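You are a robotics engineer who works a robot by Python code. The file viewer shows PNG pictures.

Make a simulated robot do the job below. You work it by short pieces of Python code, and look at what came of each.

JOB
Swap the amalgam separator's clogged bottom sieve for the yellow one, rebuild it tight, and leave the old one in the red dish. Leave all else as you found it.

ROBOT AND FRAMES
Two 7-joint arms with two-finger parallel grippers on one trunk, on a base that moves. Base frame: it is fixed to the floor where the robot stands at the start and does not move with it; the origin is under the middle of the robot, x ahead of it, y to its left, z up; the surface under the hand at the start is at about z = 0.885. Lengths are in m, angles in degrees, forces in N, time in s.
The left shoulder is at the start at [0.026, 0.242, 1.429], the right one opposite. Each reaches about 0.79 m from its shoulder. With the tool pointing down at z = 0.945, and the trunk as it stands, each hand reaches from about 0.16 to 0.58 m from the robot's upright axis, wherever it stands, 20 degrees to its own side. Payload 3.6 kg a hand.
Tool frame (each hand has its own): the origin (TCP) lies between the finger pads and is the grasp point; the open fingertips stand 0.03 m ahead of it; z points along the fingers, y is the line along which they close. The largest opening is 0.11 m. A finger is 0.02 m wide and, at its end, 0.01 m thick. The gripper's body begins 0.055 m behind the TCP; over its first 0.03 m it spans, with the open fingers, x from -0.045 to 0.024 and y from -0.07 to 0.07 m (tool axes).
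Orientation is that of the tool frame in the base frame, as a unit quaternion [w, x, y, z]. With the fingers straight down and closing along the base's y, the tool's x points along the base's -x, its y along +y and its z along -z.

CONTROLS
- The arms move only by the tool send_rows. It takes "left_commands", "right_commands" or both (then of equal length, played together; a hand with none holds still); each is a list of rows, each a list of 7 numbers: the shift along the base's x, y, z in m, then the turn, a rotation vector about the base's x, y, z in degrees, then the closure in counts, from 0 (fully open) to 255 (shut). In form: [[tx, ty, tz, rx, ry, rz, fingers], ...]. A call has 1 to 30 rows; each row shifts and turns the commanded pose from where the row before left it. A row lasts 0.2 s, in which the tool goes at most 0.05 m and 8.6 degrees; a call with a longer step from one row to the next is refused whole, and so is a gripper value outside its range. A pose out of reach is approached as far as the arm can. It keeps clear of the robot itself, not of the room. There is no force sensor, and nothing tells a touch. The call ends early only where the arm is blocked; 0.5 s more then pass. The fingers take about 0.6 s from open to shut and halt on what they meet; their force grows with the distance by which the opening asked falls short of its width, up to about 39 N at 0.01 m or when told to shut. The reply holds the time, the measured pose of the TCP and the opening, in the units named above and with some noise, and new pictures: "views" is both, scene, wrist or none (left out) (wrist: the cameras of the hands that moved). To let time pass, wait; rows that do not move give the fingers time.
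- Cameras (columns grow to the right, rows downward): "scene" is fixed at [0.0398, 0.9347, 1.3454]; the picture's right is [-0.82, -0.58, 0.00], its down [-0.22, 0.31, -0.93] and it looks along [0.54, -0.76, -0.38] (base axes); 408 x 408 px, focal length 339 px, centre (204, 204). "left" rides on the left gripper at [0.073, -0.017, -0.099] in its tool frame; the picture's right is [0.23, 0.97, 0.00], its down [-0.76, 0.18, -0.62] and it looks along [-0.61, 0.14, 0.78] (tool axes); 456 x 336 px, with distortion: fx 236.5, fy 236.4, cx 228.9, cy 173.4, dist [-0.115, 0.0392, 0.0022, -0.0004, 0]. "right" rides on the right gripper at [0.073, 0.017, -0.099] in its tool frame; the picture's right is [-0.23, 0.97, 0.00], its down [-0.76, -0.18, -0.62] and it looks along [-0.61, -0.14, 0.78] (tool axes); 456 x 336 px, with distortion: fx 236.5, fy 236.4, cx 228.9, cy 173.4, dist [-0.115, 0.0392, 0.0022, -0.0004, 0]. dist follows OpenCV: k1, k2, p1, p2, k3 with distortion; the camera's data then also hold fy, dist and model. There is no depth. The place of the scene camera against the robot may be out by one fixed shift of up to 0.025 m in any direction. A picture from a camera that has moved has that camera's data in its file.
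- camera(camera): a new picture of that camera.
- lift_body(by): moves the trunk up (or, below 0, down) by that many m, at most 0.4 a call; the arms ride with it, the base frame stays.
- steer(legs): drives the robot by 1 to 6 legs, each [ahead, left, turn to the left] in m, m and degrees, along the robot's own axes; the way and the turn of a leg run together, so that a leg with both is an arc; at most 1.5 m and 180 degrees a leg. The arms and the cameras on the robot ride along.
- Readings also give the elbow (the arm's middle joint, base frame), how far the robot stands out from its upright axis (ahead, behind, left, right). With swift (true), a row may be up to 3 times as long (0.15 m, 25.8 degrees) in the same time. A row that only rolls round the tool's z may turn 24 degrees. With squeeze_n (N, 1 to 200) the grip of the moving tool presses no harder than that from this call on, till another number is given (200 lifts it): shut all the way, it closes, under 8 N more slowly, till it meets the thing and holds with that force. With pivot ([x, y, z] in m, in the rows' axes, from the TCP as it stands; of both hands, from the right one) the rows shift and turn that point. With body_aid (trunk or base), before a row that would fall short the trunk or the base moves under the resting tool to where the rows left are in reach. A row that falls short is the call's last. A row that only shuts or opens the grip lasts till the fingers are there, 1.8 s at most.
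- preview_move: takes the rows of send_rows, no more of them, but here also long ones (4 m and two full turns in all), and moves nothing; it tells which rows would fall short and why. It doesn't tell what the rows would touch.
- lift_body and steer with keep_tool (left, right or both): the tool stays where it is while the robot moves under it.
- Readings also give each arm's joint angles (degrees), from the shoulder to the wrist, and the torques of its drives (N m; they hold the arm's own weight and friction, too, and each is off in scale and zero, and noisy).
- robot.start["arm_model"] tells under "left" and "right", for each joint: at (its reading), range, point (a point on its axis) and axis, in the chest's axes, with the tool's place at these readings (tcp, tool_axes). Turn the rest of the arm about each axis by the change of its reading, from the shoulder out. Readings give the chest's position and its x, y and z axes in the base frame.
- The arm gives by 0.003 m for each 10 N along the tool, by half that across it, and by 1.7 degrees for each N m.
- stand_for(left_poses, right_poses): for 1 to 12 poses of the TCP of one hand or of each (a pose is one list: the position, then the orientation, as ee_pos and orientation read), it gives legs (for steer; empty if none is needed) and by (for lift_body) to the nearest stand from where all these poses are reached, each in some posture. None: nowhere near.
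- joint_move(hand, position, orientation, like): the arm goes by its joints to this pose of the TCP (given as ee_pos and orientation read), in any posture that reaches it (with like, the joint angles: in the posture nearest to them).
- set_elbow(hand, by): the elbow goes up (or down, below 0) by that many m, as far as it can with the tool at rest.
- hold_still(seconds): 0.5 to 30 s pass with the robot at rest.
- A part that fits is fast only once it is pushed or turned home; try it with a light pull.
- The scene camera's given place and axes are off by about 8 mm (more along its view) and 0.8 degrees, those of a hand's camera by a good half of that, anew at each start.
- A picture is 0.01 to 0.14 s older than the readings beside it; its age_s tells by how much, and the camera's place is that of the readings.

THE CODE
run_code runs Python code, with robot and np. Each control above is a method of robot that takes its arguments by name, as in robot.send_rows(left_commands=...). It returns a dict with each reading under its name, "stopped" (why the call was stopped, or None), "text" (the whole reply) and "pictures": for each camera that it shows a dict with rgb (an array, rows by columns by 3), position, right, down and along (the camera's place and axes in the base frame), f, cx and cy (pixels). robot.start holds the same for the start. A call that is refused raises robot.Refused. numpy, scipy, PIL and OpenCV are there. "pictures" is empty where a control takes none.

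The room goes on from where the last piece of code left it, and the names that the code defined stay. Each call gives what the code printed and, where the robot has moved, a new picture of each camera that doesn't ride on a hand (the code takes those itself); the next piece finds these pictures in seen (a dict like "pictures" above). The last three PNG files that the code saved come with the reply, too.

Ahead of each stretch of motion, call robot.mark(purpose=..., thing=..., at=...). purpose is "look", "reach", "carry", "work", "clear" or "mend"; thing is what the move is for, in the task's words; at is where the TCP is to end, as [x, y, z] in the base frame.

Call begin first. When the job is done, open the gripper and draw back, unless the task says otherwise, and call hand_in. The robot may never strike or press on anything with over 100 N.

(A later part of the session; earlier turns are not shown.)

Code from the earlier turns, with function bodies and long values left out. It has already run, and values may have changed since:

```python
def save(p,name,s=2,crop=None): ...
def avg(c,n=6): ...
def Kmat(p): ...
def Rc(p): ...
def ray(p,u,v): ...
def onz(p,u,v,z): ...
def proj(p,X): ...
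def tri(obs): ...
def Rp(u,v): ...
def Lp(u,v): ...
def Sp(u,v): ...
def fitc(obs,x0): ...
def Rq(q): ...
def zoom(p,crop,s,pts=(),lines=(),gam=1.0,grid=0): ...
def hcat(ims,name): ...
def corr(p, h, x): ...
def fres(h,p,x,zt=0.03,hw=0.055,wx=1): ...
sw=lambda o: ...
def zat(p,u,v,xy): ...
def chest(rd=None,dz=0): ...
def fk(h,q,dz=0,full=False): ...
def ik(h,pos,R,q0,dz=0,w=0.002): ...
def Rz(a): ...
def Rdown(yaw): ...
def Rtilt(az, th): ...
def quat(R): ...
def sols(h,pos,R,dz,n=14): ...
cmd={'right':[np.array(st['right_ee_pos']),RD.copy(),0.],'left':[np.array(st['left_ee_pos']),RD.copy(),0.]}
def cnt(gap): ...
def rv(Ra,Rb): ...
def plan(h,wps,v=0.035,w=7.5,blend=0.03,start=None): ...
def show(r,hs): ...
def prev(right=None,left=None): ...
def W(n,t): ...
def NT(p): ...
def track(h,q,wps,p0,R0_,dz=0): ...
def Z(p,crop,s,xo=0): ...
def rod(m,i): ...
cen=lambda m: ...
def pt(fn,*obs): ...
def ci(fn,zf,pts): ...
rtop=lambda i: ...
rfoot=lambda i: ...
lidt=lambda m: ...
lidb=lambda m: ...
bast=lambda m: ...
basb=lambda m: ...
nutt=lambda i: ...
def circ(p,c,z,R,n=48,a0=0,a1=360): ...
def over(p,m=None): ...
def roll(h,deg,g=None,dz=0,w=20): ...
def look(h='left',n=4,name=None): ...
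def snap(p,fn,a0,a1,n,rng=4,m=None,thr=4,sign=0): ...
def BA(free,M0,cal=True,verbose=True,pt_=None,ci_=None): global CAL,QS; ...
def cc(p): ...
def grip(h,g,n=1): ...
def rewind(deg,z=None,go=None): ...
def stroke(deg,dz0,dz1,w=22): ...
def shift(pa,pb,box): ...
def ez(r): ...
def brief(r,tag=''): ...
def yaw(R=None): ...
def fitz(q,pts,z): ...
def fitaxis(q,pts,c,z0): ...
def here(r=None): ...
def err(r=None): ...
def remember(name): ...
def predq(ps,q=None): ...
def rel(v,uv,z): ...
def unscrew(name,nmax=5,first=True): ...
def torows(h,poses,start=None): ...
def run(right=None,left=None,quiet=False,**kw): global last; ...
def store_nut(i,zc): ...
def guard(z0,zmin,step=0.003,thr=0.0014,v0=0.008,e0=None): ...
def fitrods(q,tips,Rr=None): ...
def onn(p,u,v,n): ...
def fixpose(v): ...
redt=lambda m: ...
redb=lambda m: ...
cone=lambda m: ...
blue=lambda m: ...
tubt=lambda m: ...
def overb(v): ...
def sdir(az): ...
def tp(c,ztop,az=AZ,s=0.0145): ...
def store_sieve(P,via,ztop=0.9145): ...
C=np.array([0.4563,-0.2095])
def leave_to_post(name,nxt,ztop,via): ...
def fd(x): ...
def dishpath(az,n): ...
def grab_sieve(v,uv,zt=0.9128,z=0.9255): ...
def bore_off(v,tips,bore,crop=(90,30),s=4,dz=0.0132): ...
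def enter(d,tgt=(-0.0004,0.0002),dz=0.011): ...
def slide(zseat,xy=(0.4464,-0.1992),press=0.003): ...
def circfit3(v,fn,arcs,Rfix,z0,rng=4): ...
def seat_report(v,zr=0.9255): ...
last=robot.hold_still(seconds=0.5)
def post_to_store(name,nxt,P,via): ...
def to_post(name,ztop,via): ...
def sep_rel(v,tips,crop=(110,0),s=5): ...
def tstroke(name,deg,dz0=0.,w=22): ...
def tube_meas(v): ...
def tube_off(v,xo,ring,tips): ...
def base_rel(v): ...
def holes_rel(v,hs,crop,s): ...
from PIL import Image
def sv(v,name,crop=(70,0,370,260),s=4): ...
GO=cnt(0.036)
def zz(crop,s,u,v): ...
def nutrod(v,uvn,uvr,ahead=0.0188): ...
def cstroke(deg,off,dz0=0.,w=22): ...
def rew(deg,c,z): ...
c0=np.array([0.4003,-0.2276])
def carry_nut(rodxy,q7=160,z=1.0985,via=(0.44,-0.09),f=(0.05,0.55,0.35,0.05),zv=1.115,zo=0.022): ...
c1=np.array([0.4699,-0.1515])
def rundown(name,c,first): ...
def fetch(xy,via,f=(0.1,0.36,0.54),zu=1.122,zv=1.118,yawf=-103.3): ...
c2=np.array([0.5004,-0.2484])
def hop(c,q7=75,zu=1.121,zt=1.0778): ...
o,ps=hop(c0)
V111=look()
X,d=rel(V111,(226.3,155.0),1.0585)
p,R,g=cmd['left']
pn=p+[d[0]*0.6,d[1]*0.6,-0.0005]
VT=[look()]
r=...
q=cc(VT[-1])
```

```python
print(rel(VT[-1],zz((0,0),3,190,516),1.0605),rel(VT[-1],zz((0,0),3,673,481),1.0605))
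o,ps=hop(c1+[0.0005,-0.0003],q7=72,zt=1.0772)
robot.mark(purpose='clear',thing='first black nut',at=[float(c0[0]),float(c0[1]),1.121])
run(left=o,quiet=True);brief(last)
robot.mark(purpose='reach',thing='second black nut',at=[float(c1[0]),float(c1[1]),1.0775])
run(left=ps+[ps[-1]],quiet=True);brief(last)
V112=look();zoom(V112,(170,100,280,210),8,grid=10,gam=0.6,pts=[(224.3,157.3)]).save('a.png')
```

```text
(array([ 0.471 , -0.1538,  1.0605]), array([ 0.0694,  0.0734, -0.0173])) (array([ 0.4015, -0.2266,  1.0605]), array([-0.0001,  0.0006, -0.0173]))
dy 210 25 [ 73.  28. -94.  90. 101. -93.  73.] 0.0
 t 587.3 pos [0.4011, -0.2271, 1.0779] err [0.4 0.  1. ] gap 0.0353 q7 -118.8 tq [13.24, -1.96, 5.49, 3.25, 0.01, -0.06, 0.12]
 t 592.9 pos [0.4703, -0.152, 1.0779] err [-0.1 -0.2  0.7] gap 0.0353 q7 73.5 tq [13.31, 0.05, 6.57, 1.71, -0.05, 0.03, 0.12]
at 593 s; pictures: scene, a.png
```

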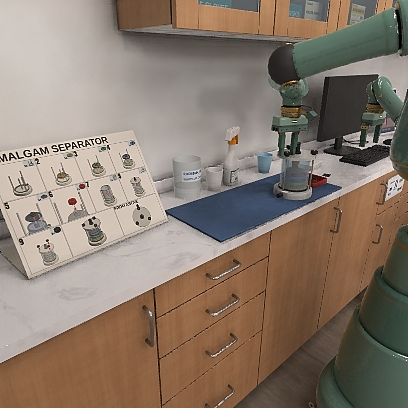

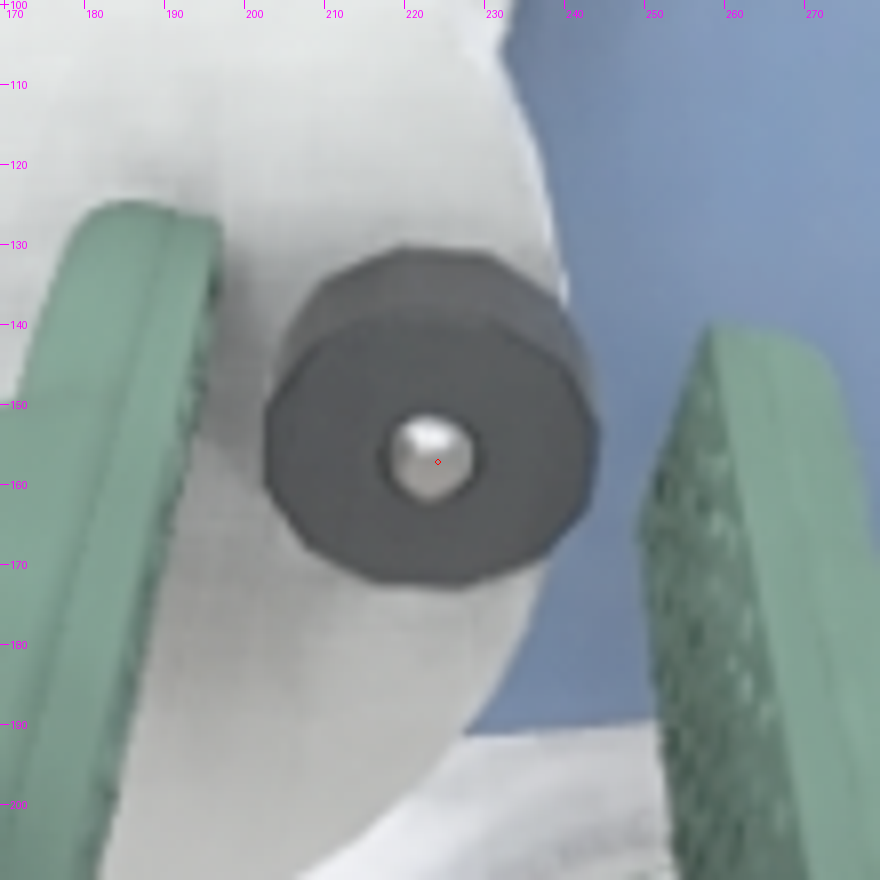

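```python
X,d=rel(V112,(223.4,156.5),1.0585);print(X,d)
p,R,g=cmd['left'];pn=p+[d[0]*0.6,d[1]*0.6,0]
robot.mark(purpose='work',thing='second black nut',at=[float(pn[0]),float(pn[1]),1.077])
run(left=[(pn,R,255)],quiet=True);brief(last)
VT=[look()]
r,lag=tstroke('n1',146,w=18);VT.append(look())
for i in range(7):
    tq=r['left_joint torques'][6]
    if tq<-0.38 or r['left_joint angles'][6]<-158: break
    r,lag=tstroke('n1',20 if tq>-0.05 else 14 if tq>-0.25 else 9,w=7);VT.append(look())
    if tq<-0.2 and r['left_joint torques'][6]>tq+0.05: print('slip');break
hcat([zoom(v,(198,128,252,178),4,gam=0.55) for v in VT],'a.png')
```

```text
[ 0.4699 -0.1524  1.0585] [-0.0004 -0.0004 -0.0194]
 t 593.6 pos [0.4701, -0.1517, 1.0777] err [-0.1  0.3  0.5] gap 0.0235 q7 73.5 tq [13.66, -0.07, 5.94, 1.22, -0.07, -0.14, 0.13]
n1 1456 lag -0.1 t 595.7 pos [0.4701, -0.1516, 1.0772] err [-0.1  0.4  0.4] gap 0.0235 q7 -71.5 tq [13.68, 0.03, 5.89, 2.1, -0.28, -0.08, -0.01]
n1 1476 lag 0.4 t 596.7 pos [0.4701, -0.1515, 1.0772] err [-0.1  0.5  0.5] gap 0.0235 q7 -91.1 tq [13.53, 0.35, 6.41, 2.56, -0.42, -0.04, -0.22]
n1 1490 lag 0.0 t 597.5 pos [0.4711, -0.154, 1.0765] err [ 0.9 -2.  -0.2] gap 0.0236 q7 -105.4 tq [12.95, 1.68, 5.63, 2.61, -0.07, -0.35, -0.09]
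slip
at 597 s; pictures: scene, a.png
```

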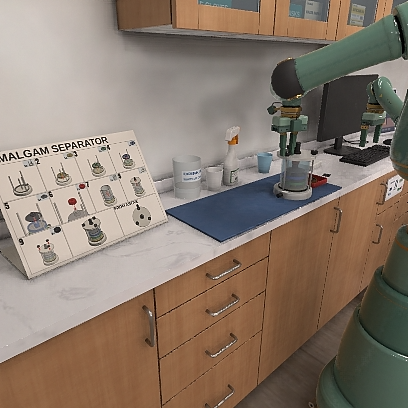

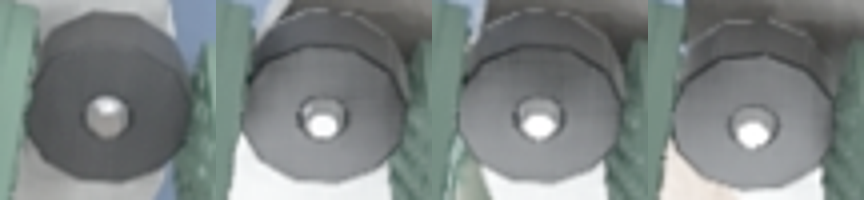

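```python
VT=[VT[-1]]
for i in range(5):
    tq=r['left_joint torques'][6]
    if tq<-0.38 or r['left_joint angles'][6]<-156: break
    r,lag=tstroke('n1',13 if tq>-0.25 else 9,w=7);VT.append(look())
    if tq<-0.2 and r['left_joint torques'][6]>tq+0.05: print('slip');break
hcat([zoom(v,(198,128,252,178),5,gam=0.55) for v in VT],'a.png')
```

```text
n1 1503 lag -0.3 t 598.2 pos [0.4709, -0.154, 1.0763] err [ 0.7 -2.  -0.4] gap 0.0225 q7 -118.7 tq [13.0, 0.47, 5.91, 1.98, -0.17, -0.2, 0.19]
n1 1516 lag 0.8 t 598.9 pos [0.4707, -0.1542, 1.0763] err [ 0.5 -2.2 -0.4] gap 0.0223 q7 -130.4 tq [12.86, 0.76, 5.18, 2.36, 0.09, -0.61, -0.21]
n1 1529 lag 0.8 t 599.7 pos [0.4706, -0.154, 1.0763] err [ 0.4 -2.  -0.4] gap 0.0221 q7 -143.2 tq [13.02, 1.05, 5.54, 3.2, -0.36, -0.63, -0.43]
at 600 s; pictures: scene, a.png
```

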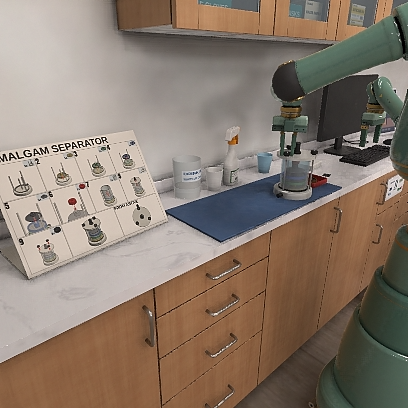

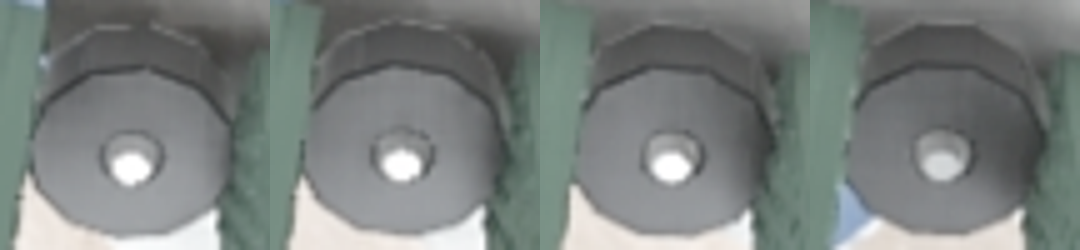

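```python
p,R,g=cmd['left'];dy=(-85-yaw())%360;print(yaw(),dy)
end=np.array([0.35,-0.02,1.13])
robot.mark(purpose='clear',thing='amalgam separator',at=[float(x) for x in end])
ps=plan('left',[(np.r_[p[:2],1.125],('yaw',dy*0.15),None),(end,('yaw',dy*0.85),0)],w=8.3,start=(p,R,GO))
print(len(ps),predq(ps))
run(left=[(p,R,GO)],quiet=True);brief(last)
run(left=ps+[ps[-1]],quiet=True);brief(last)
V113=look();zoom(V113,(0,0,456,336),3).save('a.png')
S=avg('scene');Image.fromarray(S['rgb']).crop((255,125,345,215)).resize((990,990),Image.BICUBIC).save('b.png')
VR=look('right');zoom(VR,(0,0,456,336),3).save('c.png')
```

```text
-251.30799114745457 166.30799114745457
21 (array([ 75.,  58., -97., 133.,  99., -97.,  34.]), np.float64(0.0))
 t 600.2 pos [0.4697, -0.1515, 1.0764] err [-0.5  0.5 -0.3] gap 0.0356 q7 -144.3 tq [13.37, 0.22, 6.06, 2.9, -0.01, -0.01, 0.11]
 t 604.9 pos [0.3495, -0.0201, 1.132] err [-0.5 -0.1  2. ] gap 0.1099 q7 34.5 tq [8.85, 1.14, 4.97, 2.27, 0.0, -0.05, 0.1]
at 605 s; pictures: scene, a.png, b.png, c.png
```

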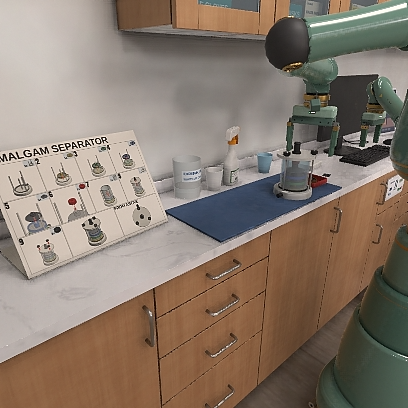

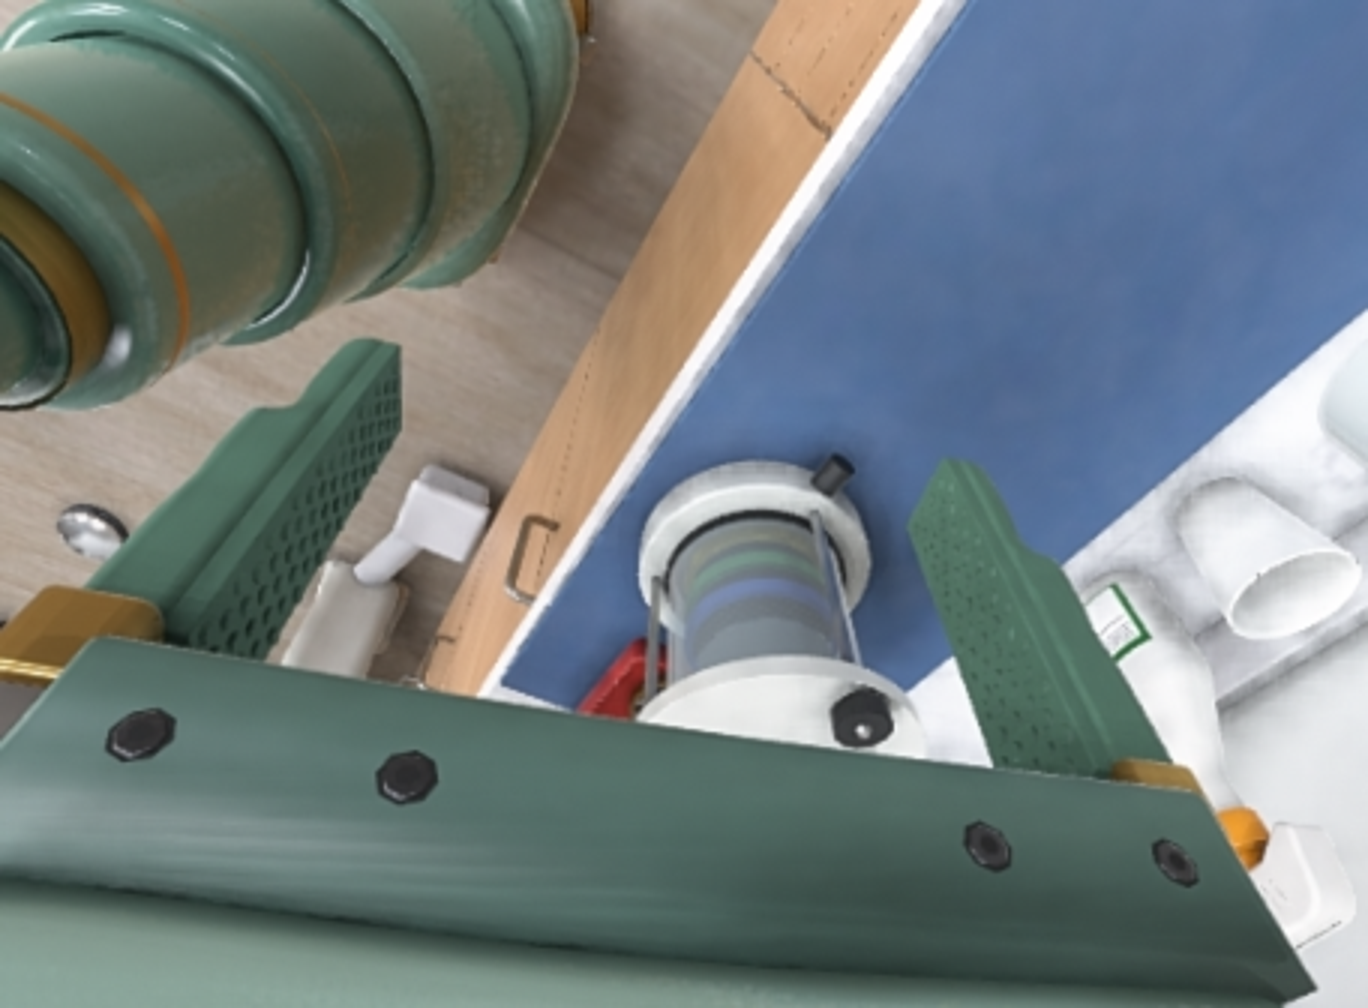

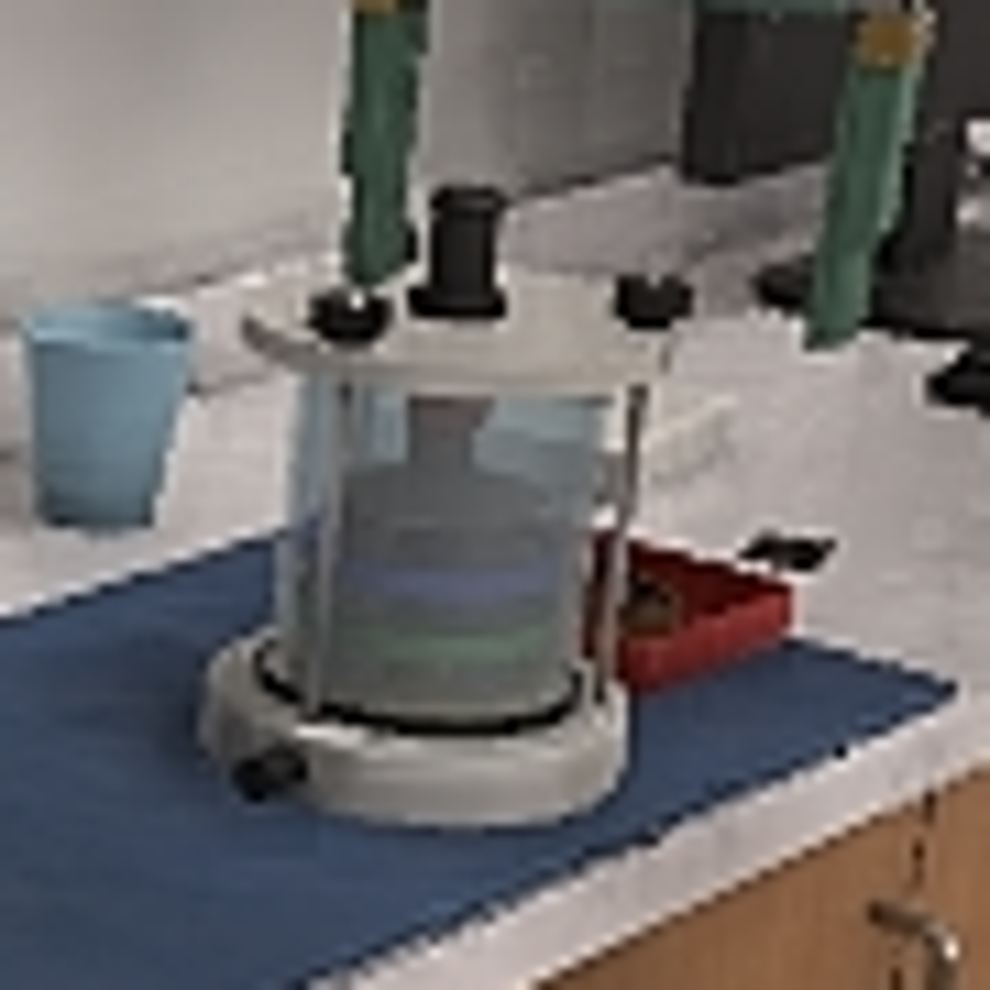

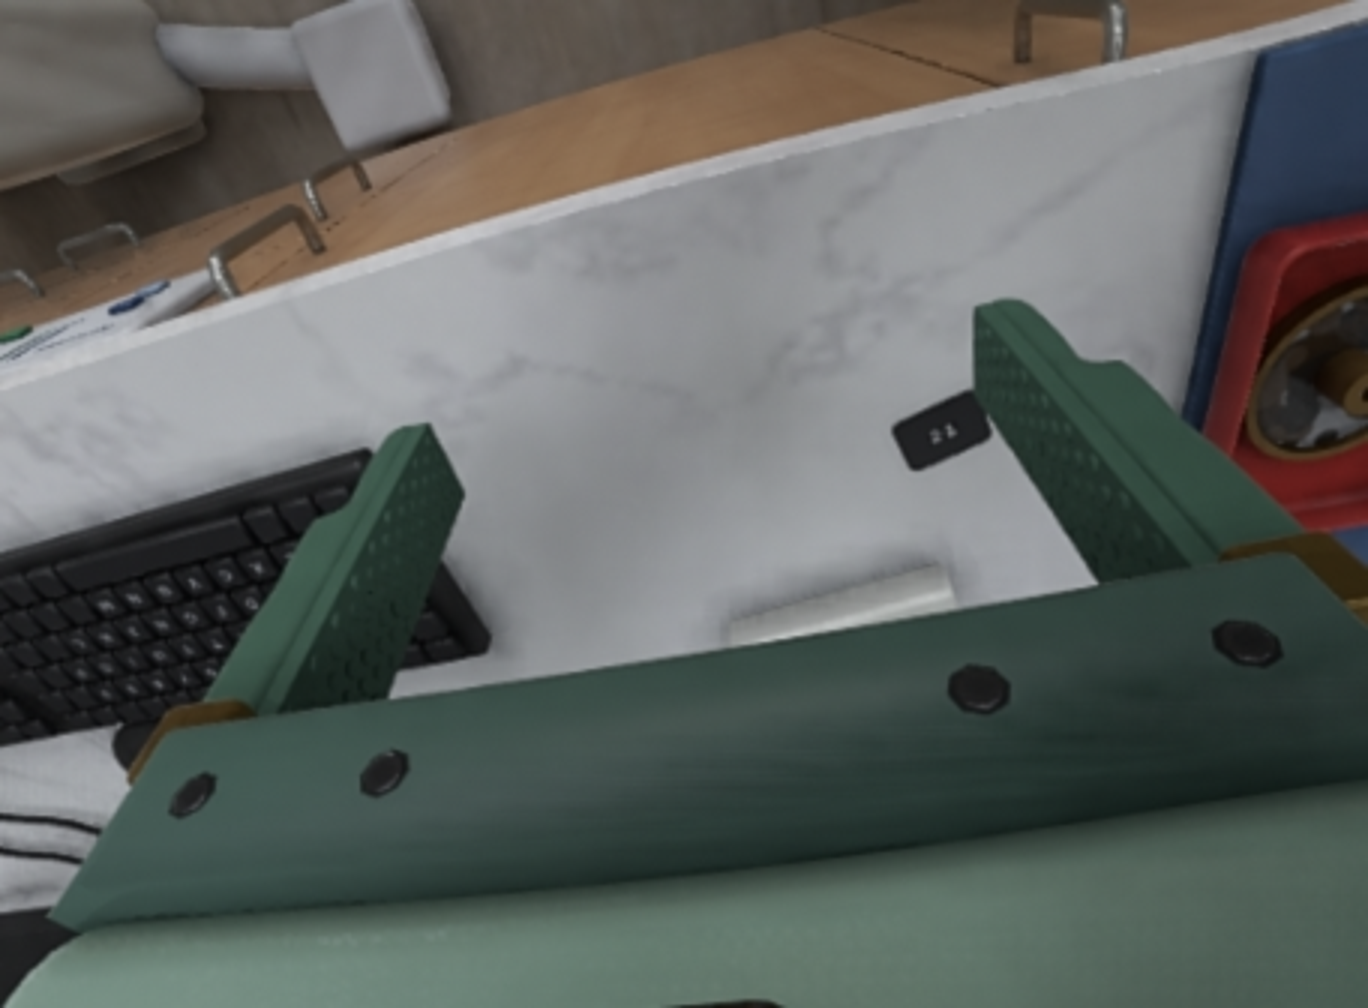

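```python
S0=robot.start['pictures']['scene']['rgb']
a=Image.fromarray(S0).crop((150,100,400,260)).resize((1250,800),Image.BICUBIC);b=Image.fromarray(S['rgb']).crop((150,100,400,260)).resize((1250,800),Image.BICUBIC)
a.save('a.png');b.save('b.png');print(last['left_elbow'],last['right_ee_pos'],last['right_finger_gap'])
```

```text
[0.3233, 0.2642, 1.3768] [0.2936, -0.59, 1.0587] 0.1099
at 605 s; pictures: a.png, b.png
```

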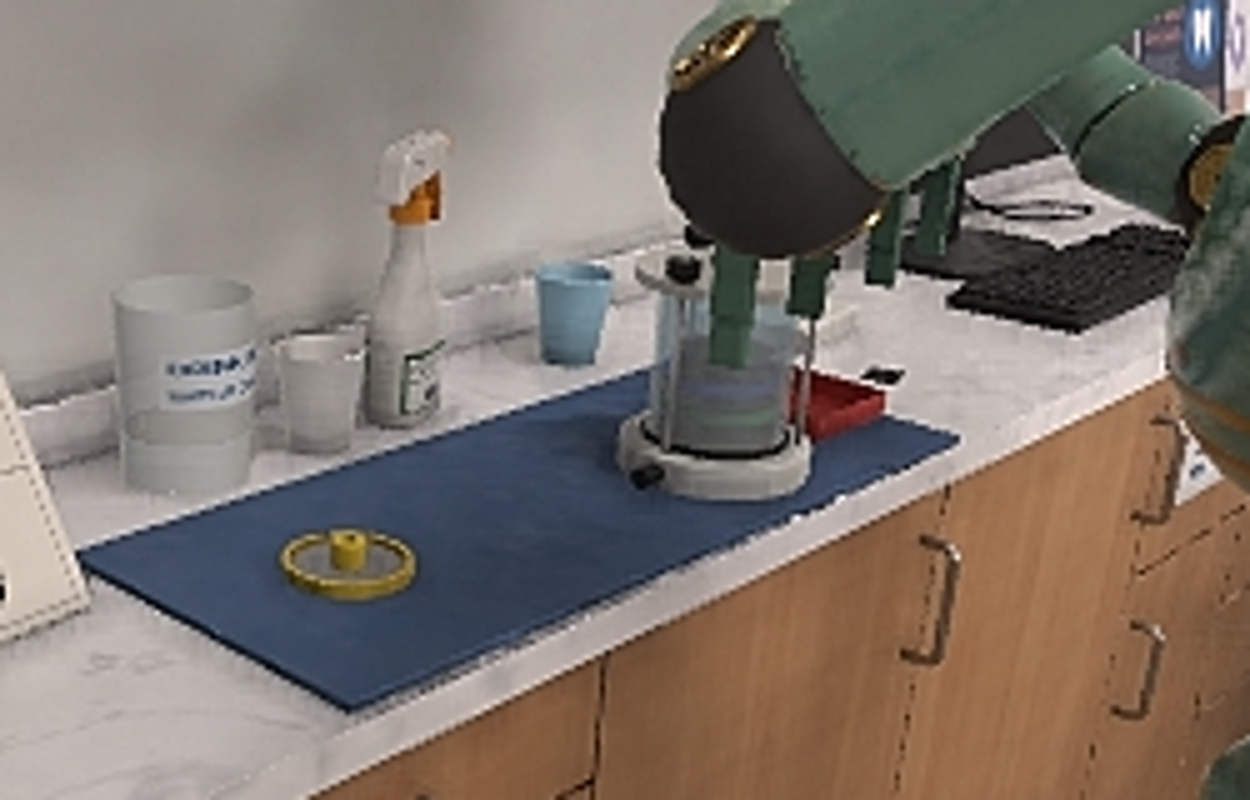

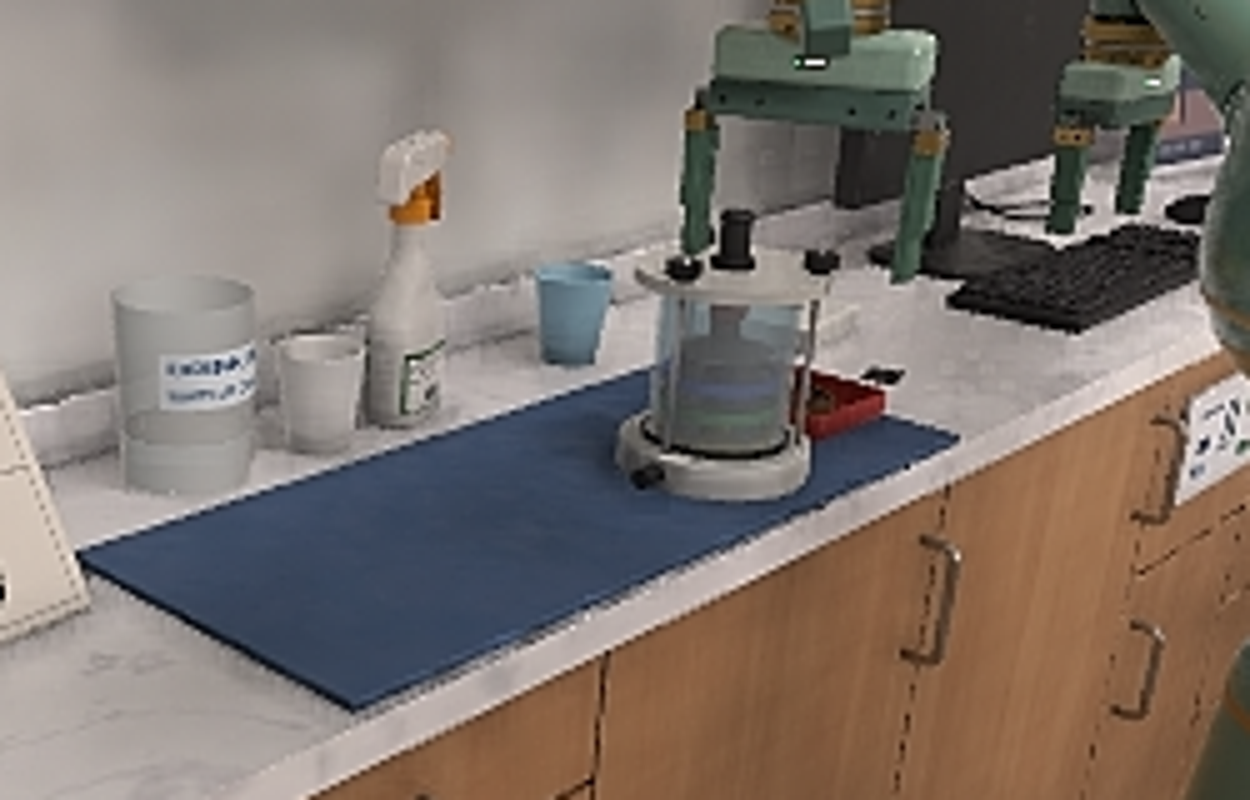

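Request:
hand_in()

```text
Handed in.
```

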